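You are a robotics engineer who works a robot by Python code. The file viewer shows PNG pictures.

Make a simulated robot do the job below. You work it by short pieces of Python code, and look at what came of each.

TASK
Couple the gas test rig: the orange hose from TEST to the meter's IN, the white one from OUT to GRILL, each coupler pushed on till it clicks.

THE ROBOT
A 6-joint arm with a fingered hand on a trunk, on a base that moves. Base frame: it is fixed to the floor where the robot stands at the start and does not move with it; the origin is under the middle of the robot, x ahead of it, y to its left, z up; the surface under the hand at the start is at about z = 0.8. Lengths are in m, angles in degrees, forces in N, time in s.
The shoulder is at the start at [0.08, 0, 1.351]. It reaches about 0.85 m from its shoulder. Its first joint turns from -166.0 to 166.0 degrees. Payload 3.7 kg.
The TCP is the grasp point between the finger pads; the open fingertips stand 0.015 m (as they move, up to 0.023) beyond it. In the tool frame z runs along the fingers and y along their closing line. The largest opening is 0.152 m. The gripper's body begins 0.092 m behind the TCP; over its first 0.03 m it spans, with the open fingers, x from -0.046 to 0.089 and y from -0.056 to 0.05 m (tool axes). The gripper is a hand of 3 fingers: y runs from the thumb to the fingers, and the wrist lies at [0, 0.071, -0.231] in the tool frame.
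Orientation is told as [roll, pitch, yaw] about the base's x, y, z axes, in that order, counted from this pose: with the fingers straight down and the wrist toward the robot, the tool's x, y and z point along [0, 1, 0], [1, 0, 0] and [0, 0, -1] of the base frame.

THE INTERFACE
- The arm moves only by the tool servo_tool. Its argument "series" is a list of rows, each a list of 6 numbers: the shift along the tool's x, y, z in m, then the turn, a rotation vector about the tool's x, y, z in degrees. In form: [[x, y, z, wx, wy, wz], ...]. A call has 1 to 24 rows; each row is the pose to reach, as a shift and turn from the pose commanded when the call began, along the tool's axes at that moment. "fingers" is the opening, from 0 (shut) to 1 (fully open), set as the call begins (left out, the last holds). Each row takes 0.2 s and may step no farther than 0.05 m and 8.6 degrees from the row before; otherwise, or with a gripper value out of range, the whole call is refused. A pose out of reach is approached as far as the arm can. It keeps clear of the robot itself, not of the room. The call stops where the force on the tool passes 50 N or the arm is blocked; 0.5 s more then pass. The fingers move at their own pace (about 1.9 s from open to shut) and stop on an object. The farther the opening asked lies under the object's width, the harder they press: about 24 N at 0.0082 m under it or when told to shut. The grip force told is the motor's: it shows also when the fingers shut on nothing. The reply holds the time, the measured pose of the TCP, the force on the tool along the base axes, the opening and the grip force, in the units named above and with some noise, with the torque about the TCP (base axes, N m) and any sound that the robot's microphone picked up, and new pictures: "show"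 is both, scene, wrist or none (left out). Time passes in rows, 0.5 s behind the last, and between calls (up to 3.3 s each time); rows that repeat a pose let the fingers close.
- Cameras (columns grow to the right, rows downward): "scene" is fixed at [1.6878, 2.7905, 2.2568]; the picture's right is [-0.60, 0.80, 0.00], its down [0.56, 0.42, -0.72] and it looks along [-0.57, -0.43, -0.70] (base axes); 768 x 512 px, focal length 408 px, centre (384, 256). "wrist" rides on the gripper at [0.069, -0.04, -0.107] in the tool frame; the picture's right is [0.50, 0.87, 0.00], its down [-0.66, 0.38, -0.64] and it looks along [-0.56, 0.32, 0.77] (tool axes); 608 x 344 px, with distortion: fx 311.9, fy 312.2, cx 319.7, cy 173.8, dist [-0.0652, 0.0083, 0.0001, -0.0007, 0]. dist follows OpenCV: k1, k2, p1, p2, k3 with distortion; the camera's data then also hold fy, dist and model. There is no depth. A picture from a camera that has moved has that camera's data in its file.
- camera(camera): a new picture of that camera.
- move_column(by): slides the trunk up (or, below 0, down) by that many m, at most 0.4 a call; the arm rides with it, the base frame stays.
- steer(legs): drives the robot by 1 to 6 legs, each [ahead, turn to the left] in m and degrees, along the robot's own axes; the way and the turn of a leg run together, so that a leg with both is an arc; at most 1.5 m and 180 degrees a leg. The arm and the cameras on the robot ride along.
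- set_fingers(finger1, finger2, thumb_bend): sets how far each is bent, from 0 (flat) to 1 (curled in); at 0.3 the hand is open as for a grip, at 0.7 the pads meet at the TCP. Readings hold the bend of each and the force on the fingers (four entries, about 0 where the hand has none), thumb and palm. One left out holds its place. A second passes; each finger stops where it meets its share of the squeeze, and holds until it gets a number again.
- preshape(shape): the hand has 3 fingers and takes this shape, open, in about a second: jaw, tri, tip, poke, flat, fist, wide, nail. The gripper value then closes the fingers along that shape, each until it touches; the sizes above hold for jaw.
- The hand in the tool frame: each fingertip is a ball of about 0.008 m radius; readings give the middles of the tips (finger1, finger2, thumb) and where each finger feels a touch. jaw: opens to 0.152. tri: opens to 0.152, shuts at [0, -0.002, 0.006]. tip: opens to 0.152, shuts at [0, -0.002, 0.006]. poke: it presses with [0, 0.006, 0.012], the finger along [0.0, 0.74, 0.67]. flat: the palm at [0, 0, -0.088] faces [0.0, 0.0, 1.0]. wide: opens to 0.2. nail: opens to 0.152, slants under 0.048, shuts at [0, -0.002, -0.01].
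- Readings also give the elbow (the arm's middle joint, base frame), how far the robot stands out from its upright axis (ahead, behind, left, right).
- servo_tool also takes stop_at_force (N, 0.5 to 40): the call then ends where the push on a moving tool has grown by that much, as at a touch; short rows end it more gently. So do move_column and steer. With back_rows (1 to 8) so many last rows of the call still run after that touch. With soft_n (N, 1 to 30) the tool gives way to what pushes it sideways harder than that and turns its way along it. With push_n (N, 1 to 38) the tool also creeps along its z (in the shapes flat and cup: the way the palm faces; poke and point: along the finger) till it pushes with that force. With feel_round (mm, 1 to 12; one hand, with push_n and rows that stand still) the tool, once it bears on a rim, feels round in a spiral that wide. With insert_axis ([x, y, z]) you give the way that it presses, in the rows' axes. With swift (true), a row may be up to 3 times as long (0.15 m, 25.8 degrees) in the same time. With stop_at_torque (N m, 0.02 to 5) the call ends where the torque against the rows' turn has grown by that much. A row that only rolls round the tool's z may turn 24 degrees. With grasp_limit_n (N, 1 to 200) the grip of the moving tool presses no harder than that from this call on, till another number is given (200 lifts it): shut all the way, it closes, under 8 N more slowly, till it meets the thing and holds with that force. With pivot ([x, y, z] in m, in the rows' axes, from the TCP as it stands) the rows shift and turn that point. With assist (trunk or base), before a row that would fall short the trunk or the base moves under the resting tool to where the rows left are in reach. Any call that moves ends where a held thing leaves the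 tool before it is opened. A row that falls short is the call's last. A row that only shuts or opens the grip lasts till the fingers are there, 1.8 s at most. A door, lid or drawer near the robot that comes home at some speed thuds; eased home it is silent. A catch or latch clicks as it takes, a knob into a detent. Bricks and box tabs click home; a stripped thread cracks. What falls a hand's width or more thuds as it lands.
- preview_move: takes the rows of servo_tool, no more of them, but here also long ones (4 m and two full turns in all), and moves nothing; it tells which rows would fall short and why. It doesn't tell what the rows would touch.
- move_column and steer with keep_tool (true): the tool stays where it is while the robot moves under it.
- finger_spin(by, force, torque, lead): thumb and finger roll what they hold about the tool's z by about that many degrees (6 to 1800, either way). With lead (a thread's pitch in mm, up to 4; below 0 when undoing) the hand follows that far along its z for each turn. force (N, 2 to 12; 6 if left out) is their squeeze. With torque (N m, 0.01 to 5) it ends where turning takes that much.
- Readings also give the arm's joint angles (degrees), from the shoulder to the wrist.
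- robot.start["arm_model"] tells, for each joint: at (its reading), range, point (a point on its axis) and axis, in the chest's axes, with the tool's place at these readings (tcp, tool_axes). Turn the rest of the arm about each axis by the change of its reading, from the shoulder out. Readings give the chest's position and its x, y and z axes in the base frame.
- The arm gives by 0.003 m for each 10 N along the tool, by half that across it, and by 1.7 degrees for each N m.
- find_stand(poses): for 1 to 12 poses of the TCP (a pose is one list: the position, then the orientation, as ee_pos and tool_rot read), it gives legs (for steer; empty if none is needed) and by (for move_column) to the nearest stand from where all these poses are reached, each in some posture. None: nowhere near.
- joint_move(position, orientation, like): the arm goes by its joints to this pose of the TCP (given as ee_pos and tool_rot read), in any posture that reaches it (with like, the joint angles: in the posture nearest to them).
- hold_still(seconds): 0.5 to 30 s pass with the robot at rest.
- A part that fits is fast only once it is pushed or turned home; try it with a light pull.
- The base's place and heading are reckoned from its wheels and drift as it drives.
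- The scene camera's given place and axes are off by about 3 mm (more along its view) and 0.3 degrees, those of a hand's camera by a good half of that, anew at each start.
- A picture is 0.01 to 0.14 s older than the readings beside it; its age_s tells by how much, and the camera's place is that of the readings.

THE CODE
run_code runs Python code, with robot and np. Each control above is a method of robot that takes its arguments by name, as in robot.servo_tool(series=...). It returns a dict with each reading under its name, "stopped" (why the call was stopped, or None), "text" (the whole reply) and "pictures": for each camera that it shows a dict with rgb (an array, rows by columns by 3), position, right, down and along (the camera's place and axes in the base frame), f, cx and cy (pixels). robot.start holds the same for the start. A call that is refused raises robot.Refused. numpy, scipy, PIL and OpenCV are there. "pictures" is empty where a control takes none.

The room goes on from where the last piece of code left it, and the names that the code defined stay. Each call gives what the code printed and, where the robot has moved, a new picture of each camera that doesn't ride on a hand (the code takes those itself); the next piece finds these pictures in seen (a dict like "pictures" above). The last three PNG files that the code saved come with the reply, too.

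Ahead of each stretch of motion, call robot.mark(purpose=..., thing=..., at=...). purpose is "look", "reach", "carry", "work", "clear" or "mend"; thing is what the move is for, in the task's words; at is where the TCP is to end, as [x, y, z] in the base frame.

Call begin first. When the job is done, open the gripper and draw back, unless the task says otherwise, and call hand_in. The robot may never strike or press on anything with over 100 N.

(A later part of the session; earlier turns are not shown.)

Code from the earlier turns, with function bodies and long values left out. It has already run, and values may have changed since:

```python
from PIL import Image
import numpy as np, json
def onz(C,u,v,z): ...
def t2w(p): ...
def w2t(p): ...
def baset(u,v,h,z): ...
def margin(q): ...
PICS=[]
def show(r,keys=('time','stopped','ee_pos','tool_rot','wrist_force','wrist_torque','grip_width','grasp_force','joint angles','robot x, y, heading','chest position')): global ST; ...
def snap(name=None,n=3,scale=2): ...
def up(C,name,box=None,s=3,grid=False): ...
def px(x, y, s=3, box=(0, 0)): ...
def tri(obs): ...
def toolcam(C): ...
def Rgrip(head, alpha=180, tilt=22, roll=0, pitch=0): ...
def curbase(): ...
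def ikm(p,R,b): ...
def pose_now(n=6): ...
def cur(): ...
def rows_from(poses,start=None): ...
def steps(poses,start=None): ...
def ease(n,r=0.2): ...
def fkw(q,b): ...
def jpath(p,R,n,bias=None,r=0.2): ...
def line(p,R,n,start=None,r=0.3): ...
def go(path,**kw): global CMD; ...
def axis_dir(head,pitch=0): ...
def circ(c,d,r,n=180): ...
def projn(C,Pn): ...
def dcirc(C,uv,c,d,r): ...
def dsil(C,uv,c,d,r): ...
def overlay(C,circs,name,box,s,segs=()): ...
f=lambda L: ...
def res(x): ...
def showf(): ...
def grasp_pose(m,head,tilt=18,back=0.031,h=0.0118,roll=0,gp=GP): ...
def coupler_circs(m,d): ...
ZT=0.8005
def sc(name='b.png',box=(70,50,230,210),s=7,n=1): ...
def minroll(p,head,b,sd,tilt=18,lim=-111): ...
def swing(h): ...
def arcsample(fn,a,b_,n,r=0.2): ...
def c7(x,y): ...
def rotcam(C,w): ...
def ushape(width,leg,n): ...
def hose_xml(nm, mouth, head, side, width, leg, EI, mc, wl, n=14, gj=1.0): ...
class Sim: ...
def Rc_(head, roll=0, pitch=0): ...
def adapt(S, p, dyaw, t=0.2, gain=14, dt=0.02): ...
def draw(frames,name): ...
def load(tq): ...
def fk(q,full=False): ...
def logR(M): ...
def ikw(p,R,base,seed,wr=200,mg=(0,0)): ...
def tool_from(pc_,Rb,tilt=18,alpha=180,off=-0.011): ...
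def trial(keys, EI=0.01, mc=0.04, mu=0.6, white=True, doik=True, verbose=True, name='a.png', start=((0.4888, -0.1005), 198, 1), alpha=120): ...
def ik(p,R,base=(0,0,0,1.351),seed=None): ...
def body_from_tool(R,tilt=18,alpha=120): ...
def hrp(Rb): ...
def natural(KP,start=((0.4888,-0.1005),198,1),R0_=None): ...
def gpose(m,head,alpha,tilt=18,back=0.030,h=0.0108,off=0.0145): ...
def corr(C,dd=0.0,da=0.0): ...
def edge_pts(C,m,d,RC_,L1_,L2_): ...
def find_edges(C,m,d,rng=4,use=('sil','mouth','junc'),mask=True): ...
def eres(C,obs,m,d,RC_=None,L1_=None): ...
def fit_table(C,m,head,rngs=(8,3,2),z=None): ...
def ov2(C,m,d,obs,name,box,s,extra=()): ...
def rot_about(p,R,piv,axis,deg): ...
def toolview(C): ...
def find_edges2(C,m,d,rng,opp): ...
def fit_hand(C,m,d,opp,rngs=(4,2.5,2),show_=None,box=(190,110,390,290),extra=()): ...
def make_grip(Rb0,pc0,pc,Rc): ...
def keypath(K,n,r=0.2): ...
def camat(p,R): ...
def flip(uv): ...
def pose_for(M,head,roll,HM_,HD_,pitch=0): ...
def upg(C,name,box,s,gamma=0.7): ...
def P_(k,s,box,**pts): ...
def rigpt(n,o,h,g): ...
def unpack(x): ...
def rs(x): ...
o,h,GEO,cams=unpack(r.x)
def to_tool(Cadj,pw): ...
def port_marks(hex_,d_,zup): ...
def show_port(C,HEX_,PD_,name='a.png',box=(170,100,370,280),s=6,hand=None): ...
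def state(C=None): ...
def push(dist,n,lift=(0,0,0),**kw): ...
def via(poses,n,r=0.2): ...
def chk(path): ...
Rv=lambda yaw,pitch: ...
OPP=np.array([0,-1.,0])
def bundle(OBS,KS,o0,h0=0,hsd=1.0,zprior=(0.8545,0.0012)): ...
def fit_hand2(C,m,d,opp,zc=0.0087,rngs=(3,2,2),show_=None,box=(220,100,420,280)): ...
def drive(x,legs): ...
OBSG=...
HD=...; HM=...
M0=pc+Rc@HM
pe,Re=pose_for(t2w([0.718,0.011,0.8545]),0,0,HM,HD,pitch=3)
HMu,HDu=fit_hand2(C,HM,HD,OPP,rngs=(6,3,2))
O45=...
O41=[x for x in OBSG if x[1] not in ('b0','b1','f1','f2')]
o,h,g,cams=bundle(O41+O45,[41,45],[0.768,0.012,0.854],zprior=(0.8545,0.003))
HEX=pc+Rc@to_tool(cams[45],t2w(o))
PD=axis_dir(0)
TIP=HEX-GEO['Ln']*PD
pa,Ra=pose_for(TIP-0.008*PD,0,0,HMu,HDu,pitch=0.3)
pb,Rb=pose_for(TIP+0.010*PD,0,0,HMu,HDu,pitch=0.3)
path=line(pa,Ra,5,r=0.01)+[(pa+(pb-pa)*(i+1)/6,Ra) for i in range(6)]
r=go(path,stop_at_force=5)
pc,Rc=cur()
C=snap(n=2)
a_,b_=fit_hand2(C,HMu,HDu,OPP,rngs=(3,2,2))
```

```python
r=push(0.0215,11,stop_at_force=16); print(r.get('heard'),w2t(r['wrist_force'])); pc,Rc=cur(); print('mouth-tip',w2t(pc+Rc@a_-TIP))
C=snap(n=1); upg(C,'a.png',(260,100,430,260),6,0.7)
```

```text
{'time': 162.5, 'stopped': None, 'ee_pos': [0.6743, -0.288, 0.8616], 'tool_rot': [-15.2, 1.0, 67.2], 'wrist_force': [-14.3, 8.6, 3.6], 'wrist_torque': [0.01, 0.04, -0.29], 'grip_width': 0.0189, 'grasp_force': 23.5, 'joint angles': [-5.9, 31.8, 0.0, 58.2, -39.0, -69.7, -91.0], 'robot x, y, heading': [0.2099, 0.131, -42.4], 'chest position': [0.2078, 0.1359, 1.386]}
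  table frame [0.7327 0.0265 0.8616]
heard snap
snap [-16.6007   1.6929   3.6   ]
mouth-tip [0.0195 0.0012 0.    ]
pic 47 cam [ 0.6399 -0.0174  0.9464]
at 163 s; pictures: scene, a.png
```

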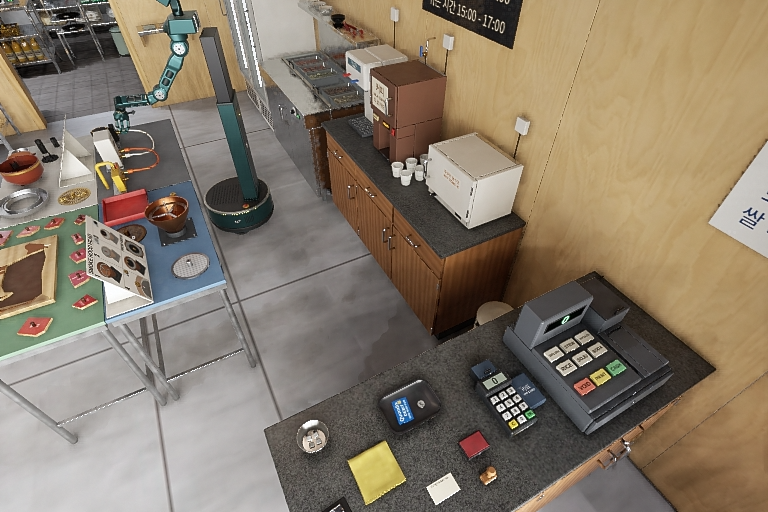

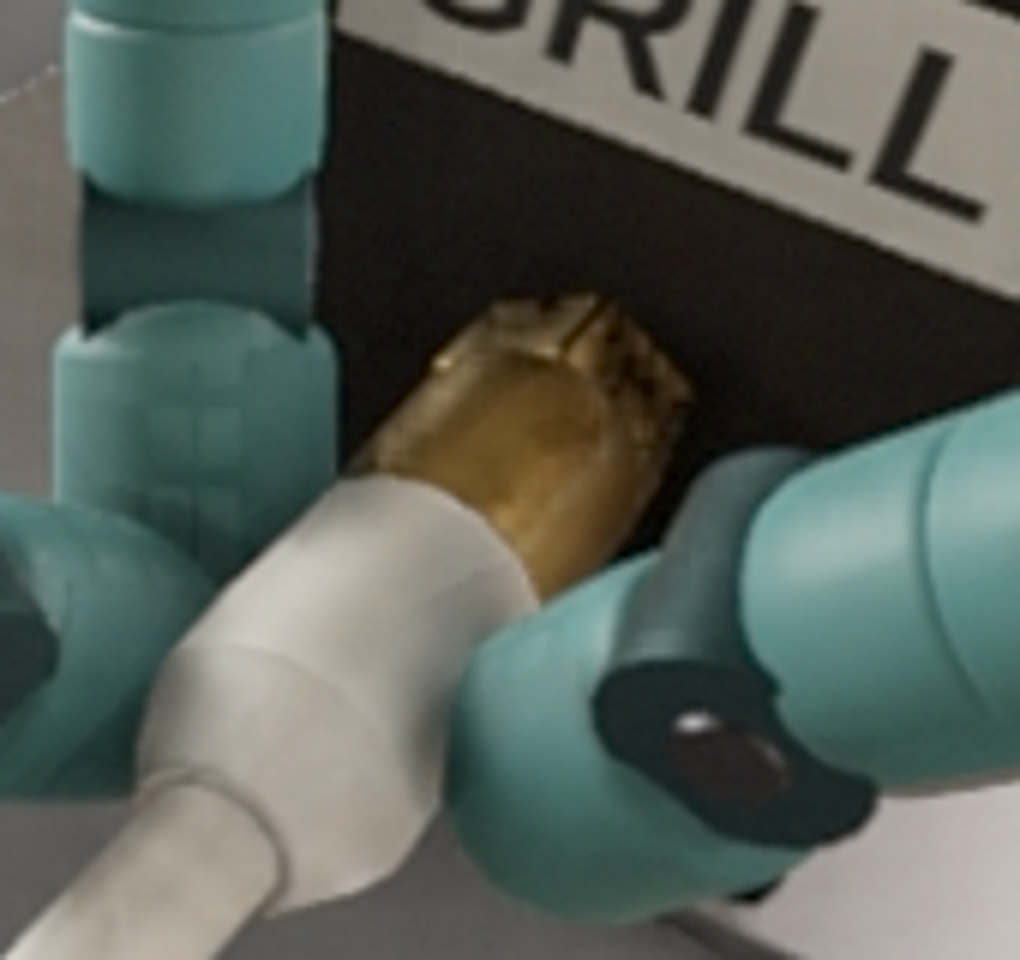

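```python
r=push(-0.0175,6); print('pull',np.array(r['wrist_force'])@PD); pc,Rc=cur(); print('mouth-tip',w2t(pc+Rc@a_-TIP))
C=snap(n=1); upg(C,'a.png',(260,100,430,260),6,0.7)
```

```text
{'time': 164.0, 'stopped': None, 'ee_pos': [0.6712, -0.2894, 0.8612], 'tool_rot': [-16.4, 1.0, 67.8], 'wrist_force': [6.8, -4.8, -2.0], 'wrist_torque': [-0.02, -0.08, 0.01], 'grip_width': 0.0187, 'grasp_force': 24.5, 'joint angles': [-5.5, 29.0, 0.0, 63.7, -38.1, -70.0, -92.5], 'robot x, y, heading': [0.2101, 0.1308, -42.4], 'chest position': [0.2119, 0.1338, 1.3867]}
  table frame [0.7305 0.0239 0.8612]
pull 8.196564556281281
mouth-tip [ 0.0176 -0.001   0.0003]
pic 48 cam [ 0.6375 -0.0186  0.9439]
at 164 s; pictures: scene, a.png
```

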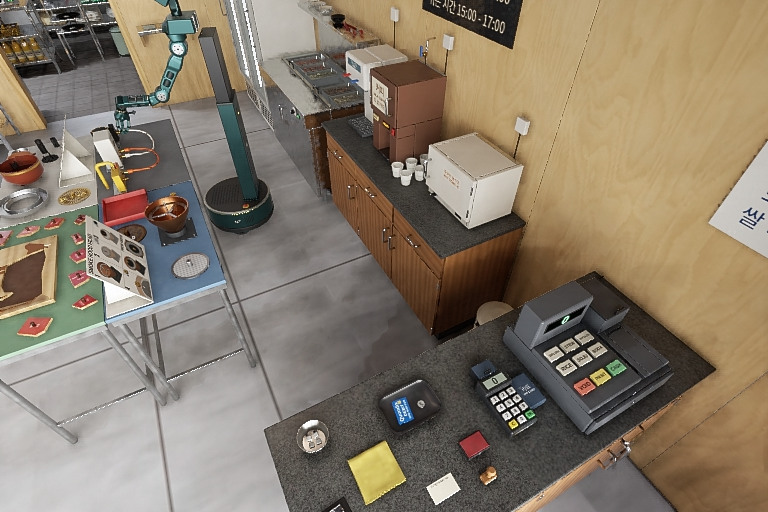

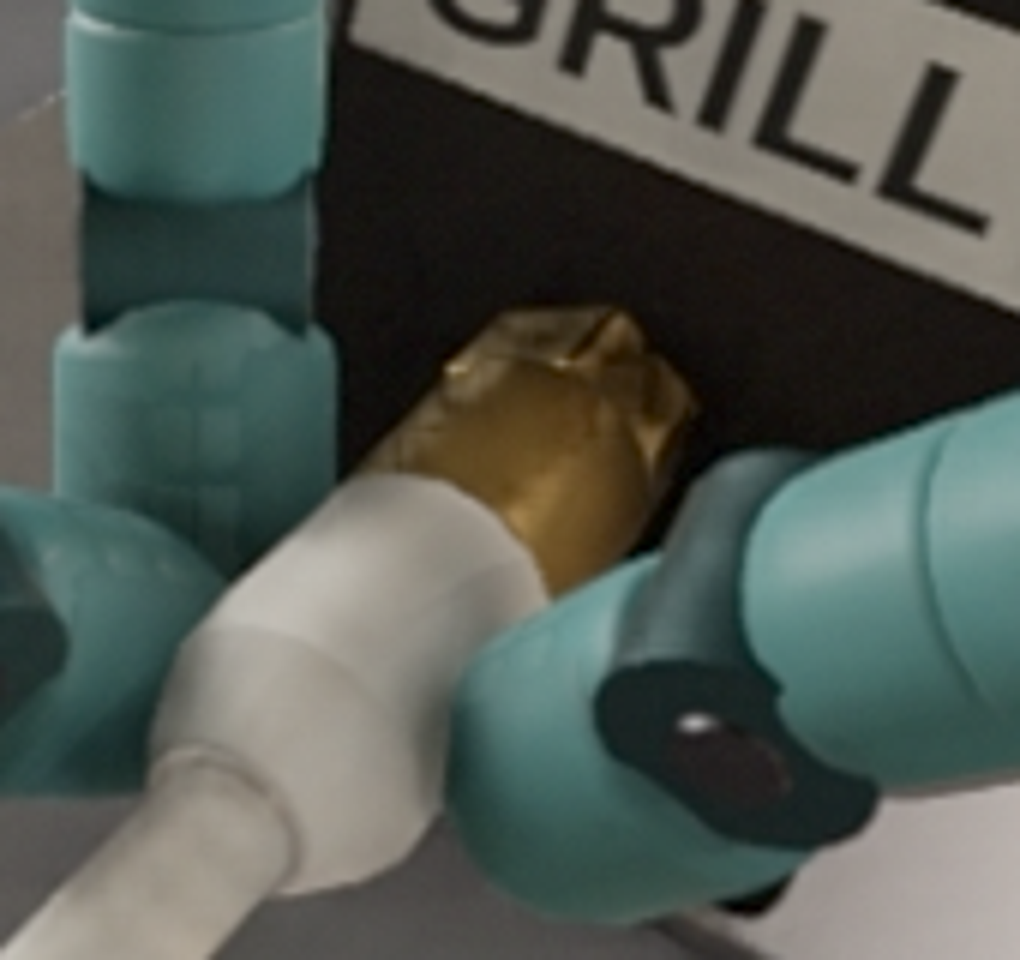

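```python
pc,Rc=cur(); end=t2w([0.60,0.025,0.985])
robot.mark(purpose='clear',thing='white hose coupler on GRILL',at=end.round(3).tolist())
mid=t2w([0.675,0.026,0.93]); chk(line(end,Rc,5,start=(mid,Rc)))
r=push(0.005,1)
r=robot.set_fingers(finger1=0.695,finger2=0.695,thumb_bend=0.51); show(r)
pc,Rc=cur()
path=via([(pc,Rc),(pc+t2w([-0.008,0.002,0.022]),Rc),(pc+t2w([-0.028,0.002,0.05]),Rc),(mid,Rc)],5)
r=go(path)
pc,Rc=cur()
r=go(line(end,Rc,7),fingers=1)
C=snap(n=3); upg(C,'a.png',(0,0,608,344),2,0.8); sc()
```

```text
(np.float64(0.09914683505202346), np.float64(0.0)) [(96, -88, 0), (103, -91, 0), (109, -94, 0), (115, -97, 0), (117, -99, 0)]
{'time': 164.4, 'stopped': None, 'ee_pos': [0.6714, -0.2897, 0.8611], 'tool_rot': [-16.2, 0.9, 67.7], 'wrist_force': [2.3, -1.2, -0.2], 'wrist_torque': [0.0, -0.06, -0.04], 'grip_width': 0.0186, 'grasp_force': 24.4, 'joint angles': [-5.5, 29.8, 0.0, 62.2, -38.2, -69.7, -92.2], 'robot x, y, heading': [0.2099, 0.131, -42.4], 'chest position': [0.2107, 0.1346, 1.3868]}
  table frame [0.7308 0.0237 0.8611]
{'time': 165.7, 'stopped': None, 'ee_pos': [0.6705, -0.2888, 0.8616], 'tool_rot': [-16.1, 1.0, 67.7], 'wrist_force': [0.3, 1.5, -0.3], 'wrist_torque': [0.01, 0.02, -0.04], 'grip_width': 0.0331, 'grasp_force': 0.6, 'joint angles': [-5.5, 29.7, 0.0, 62.1, -38.3, -69.8, -92.3], 'robot x, y, heading': [0.2099, 0.1309, -42.4], 'chest position': [0.2107, 0.1342, 1.3868]}
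  table frame [0.7297 0.0242 0.8616]
{'time': 167.2, 'stopped': None, 'ee_pos': [0.6216, -0.2632, 0.9285], 'tool_rot': [-16.1, 1.0, 67.7], 'wrist_force': [0.1, 0.3, 0.0], 'wrist_torque': [0.0, 0.01, 0.02], 'grip_width': 0.0349, 'grasp_force': 0.1, 'joint angles': [-4.4, 20.5, 0.0, 92.3, -35.1, -85.9, -105.9], 'robot x, y, heading': [0.2099, 0.131, -42.4], 'chest position': [0.2105, 0.1343, 1.3868]}
  table frame [0.6745 0.0265 0.9285]
{'time': 169.1, 'stopped': None, 'ee_pos': [0.554, -0.2333, 0.9863], 'tool_rot': [-16.1, 1.0, 67.7], 'wrist_force': [-0.9, 0.2, 0.3], 'wrist_torque': [-0.01, 0.02, 0.02], 'grip_width': 0.1499, 'grasp_force': 0.1, 'joint angles': [-1.3, 13.7, 0.0, 116.8, -34.0, -99.1, -118.1], 'robot x, y, heading': [0.2099, 0.1309, -42.4], 'chest position': [0.2107, 0.1342, 1.3868]}
  table frame [0.6006 0.0248 0.9863]
pic 49 cam [ 0.5076 -0.0178  1.0703]
at 169 s; pictures: scene, a.png, b.png
```

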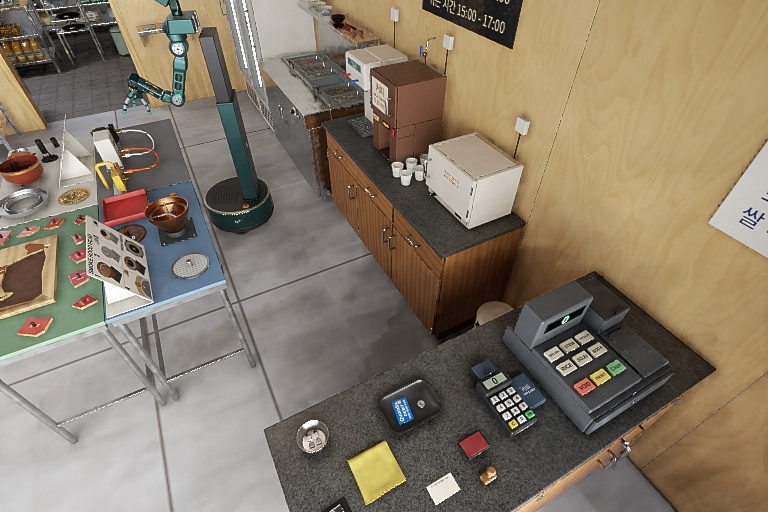

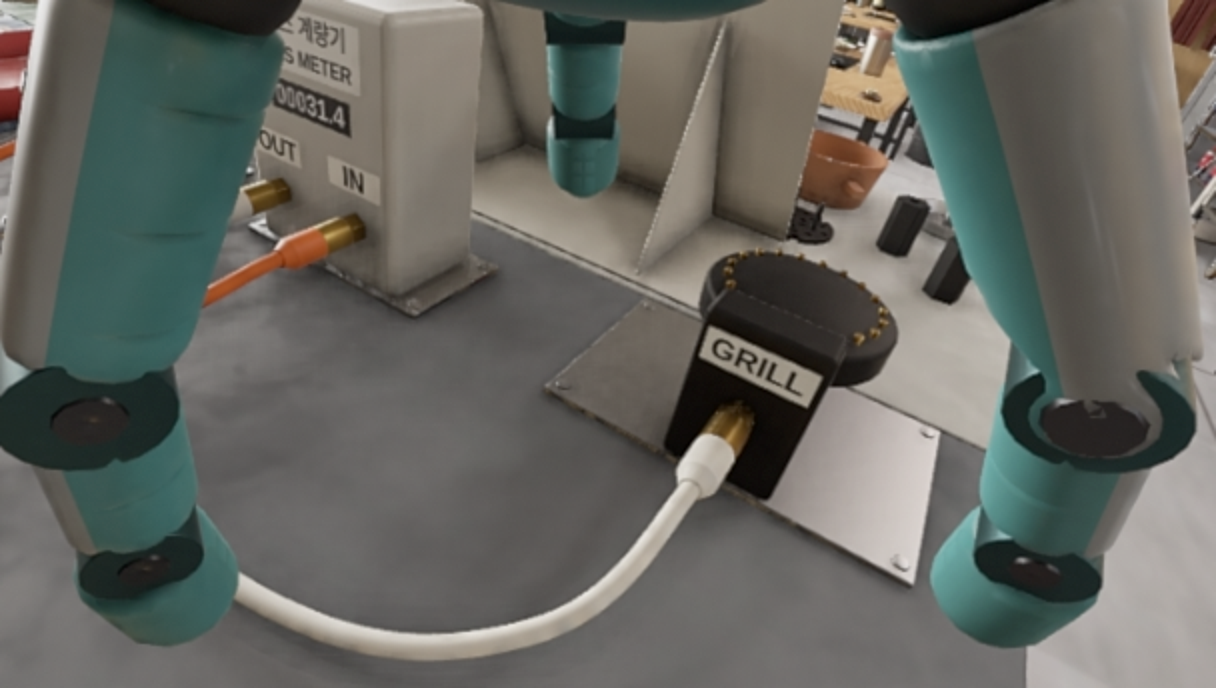

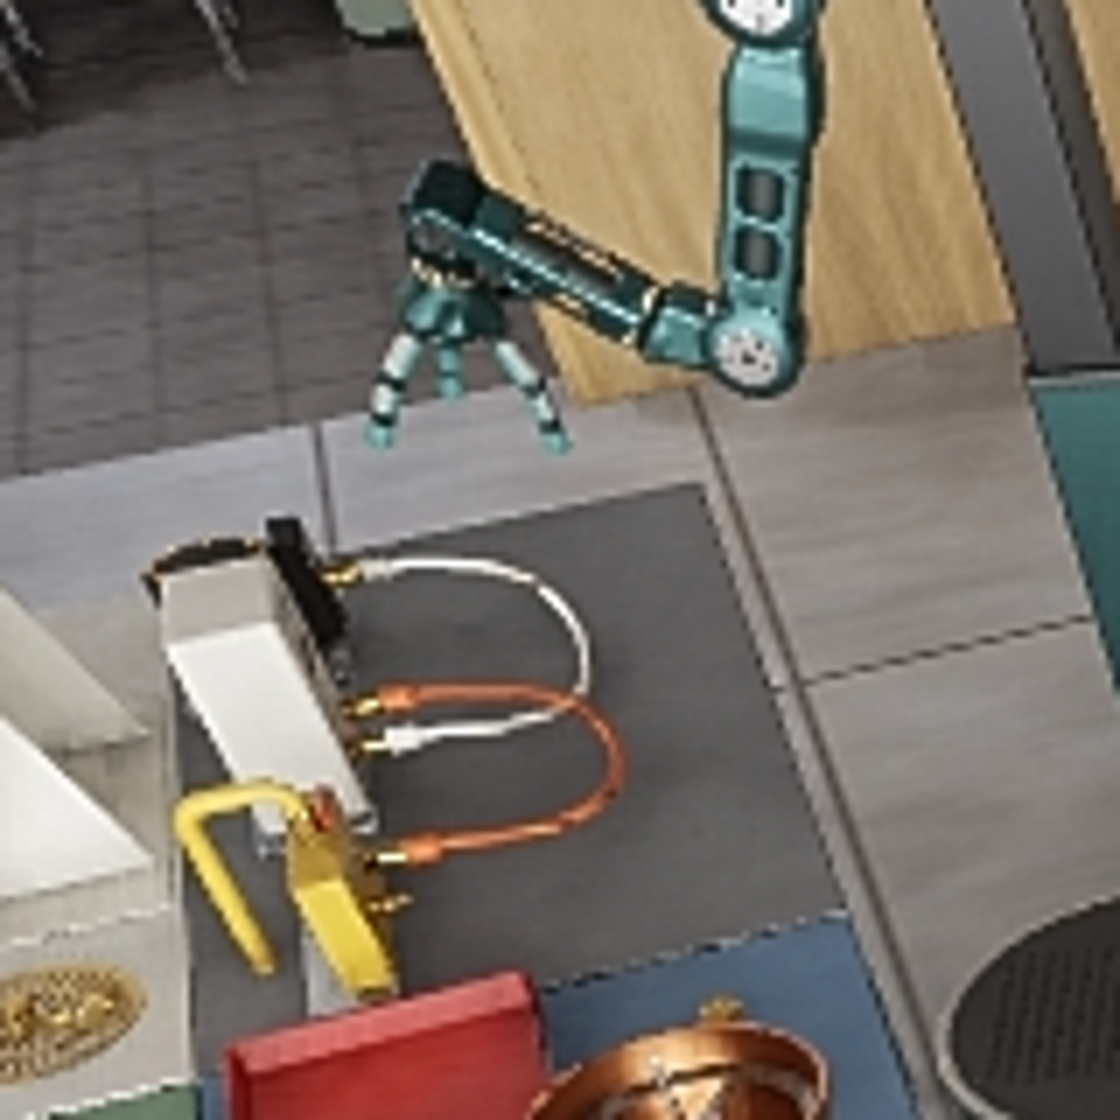

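```python
A=robot.start['pictures']['scene']['rgb']; B=robot.camera(camera='scene')['pictures']['scene']['rgb']
box=(0,90,240,350); ims=[Image.fromarray(x).crop(box).resize((720,780),Image.BICUBIC) for x in (A,B)]
im=Image.new('RGB',(1440,780)); im.paste(ims[0],(0,0)); im.paste(ims[1],(720,0)); im.save('a.png')
upg(PICS[49],'b.png',(100,55,200,155),8,0.7)
```

```text
at 169 s; pictures: a.png, b.png
```

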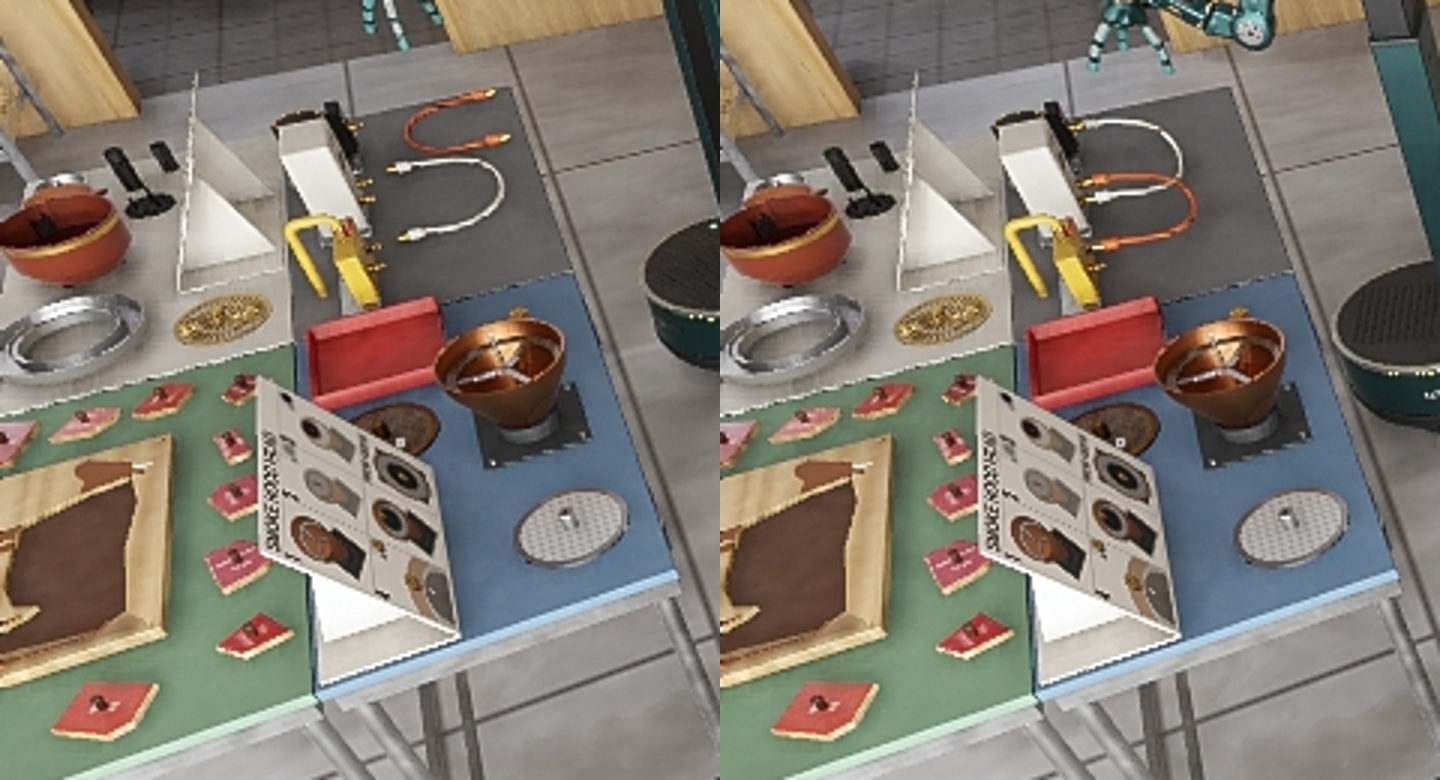

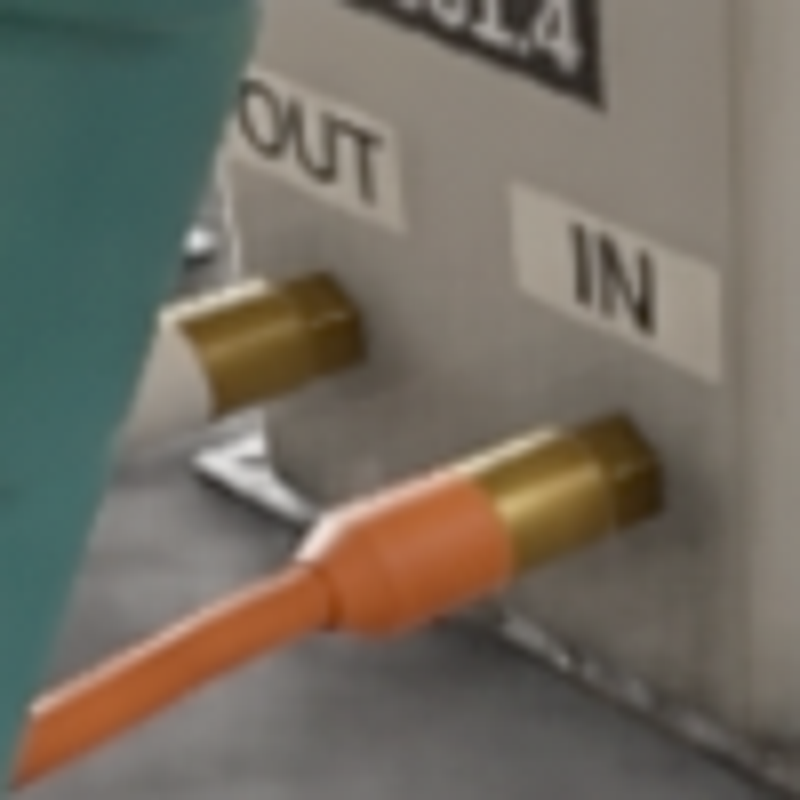

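Request:
hand_in()

```text
Handed in.
```

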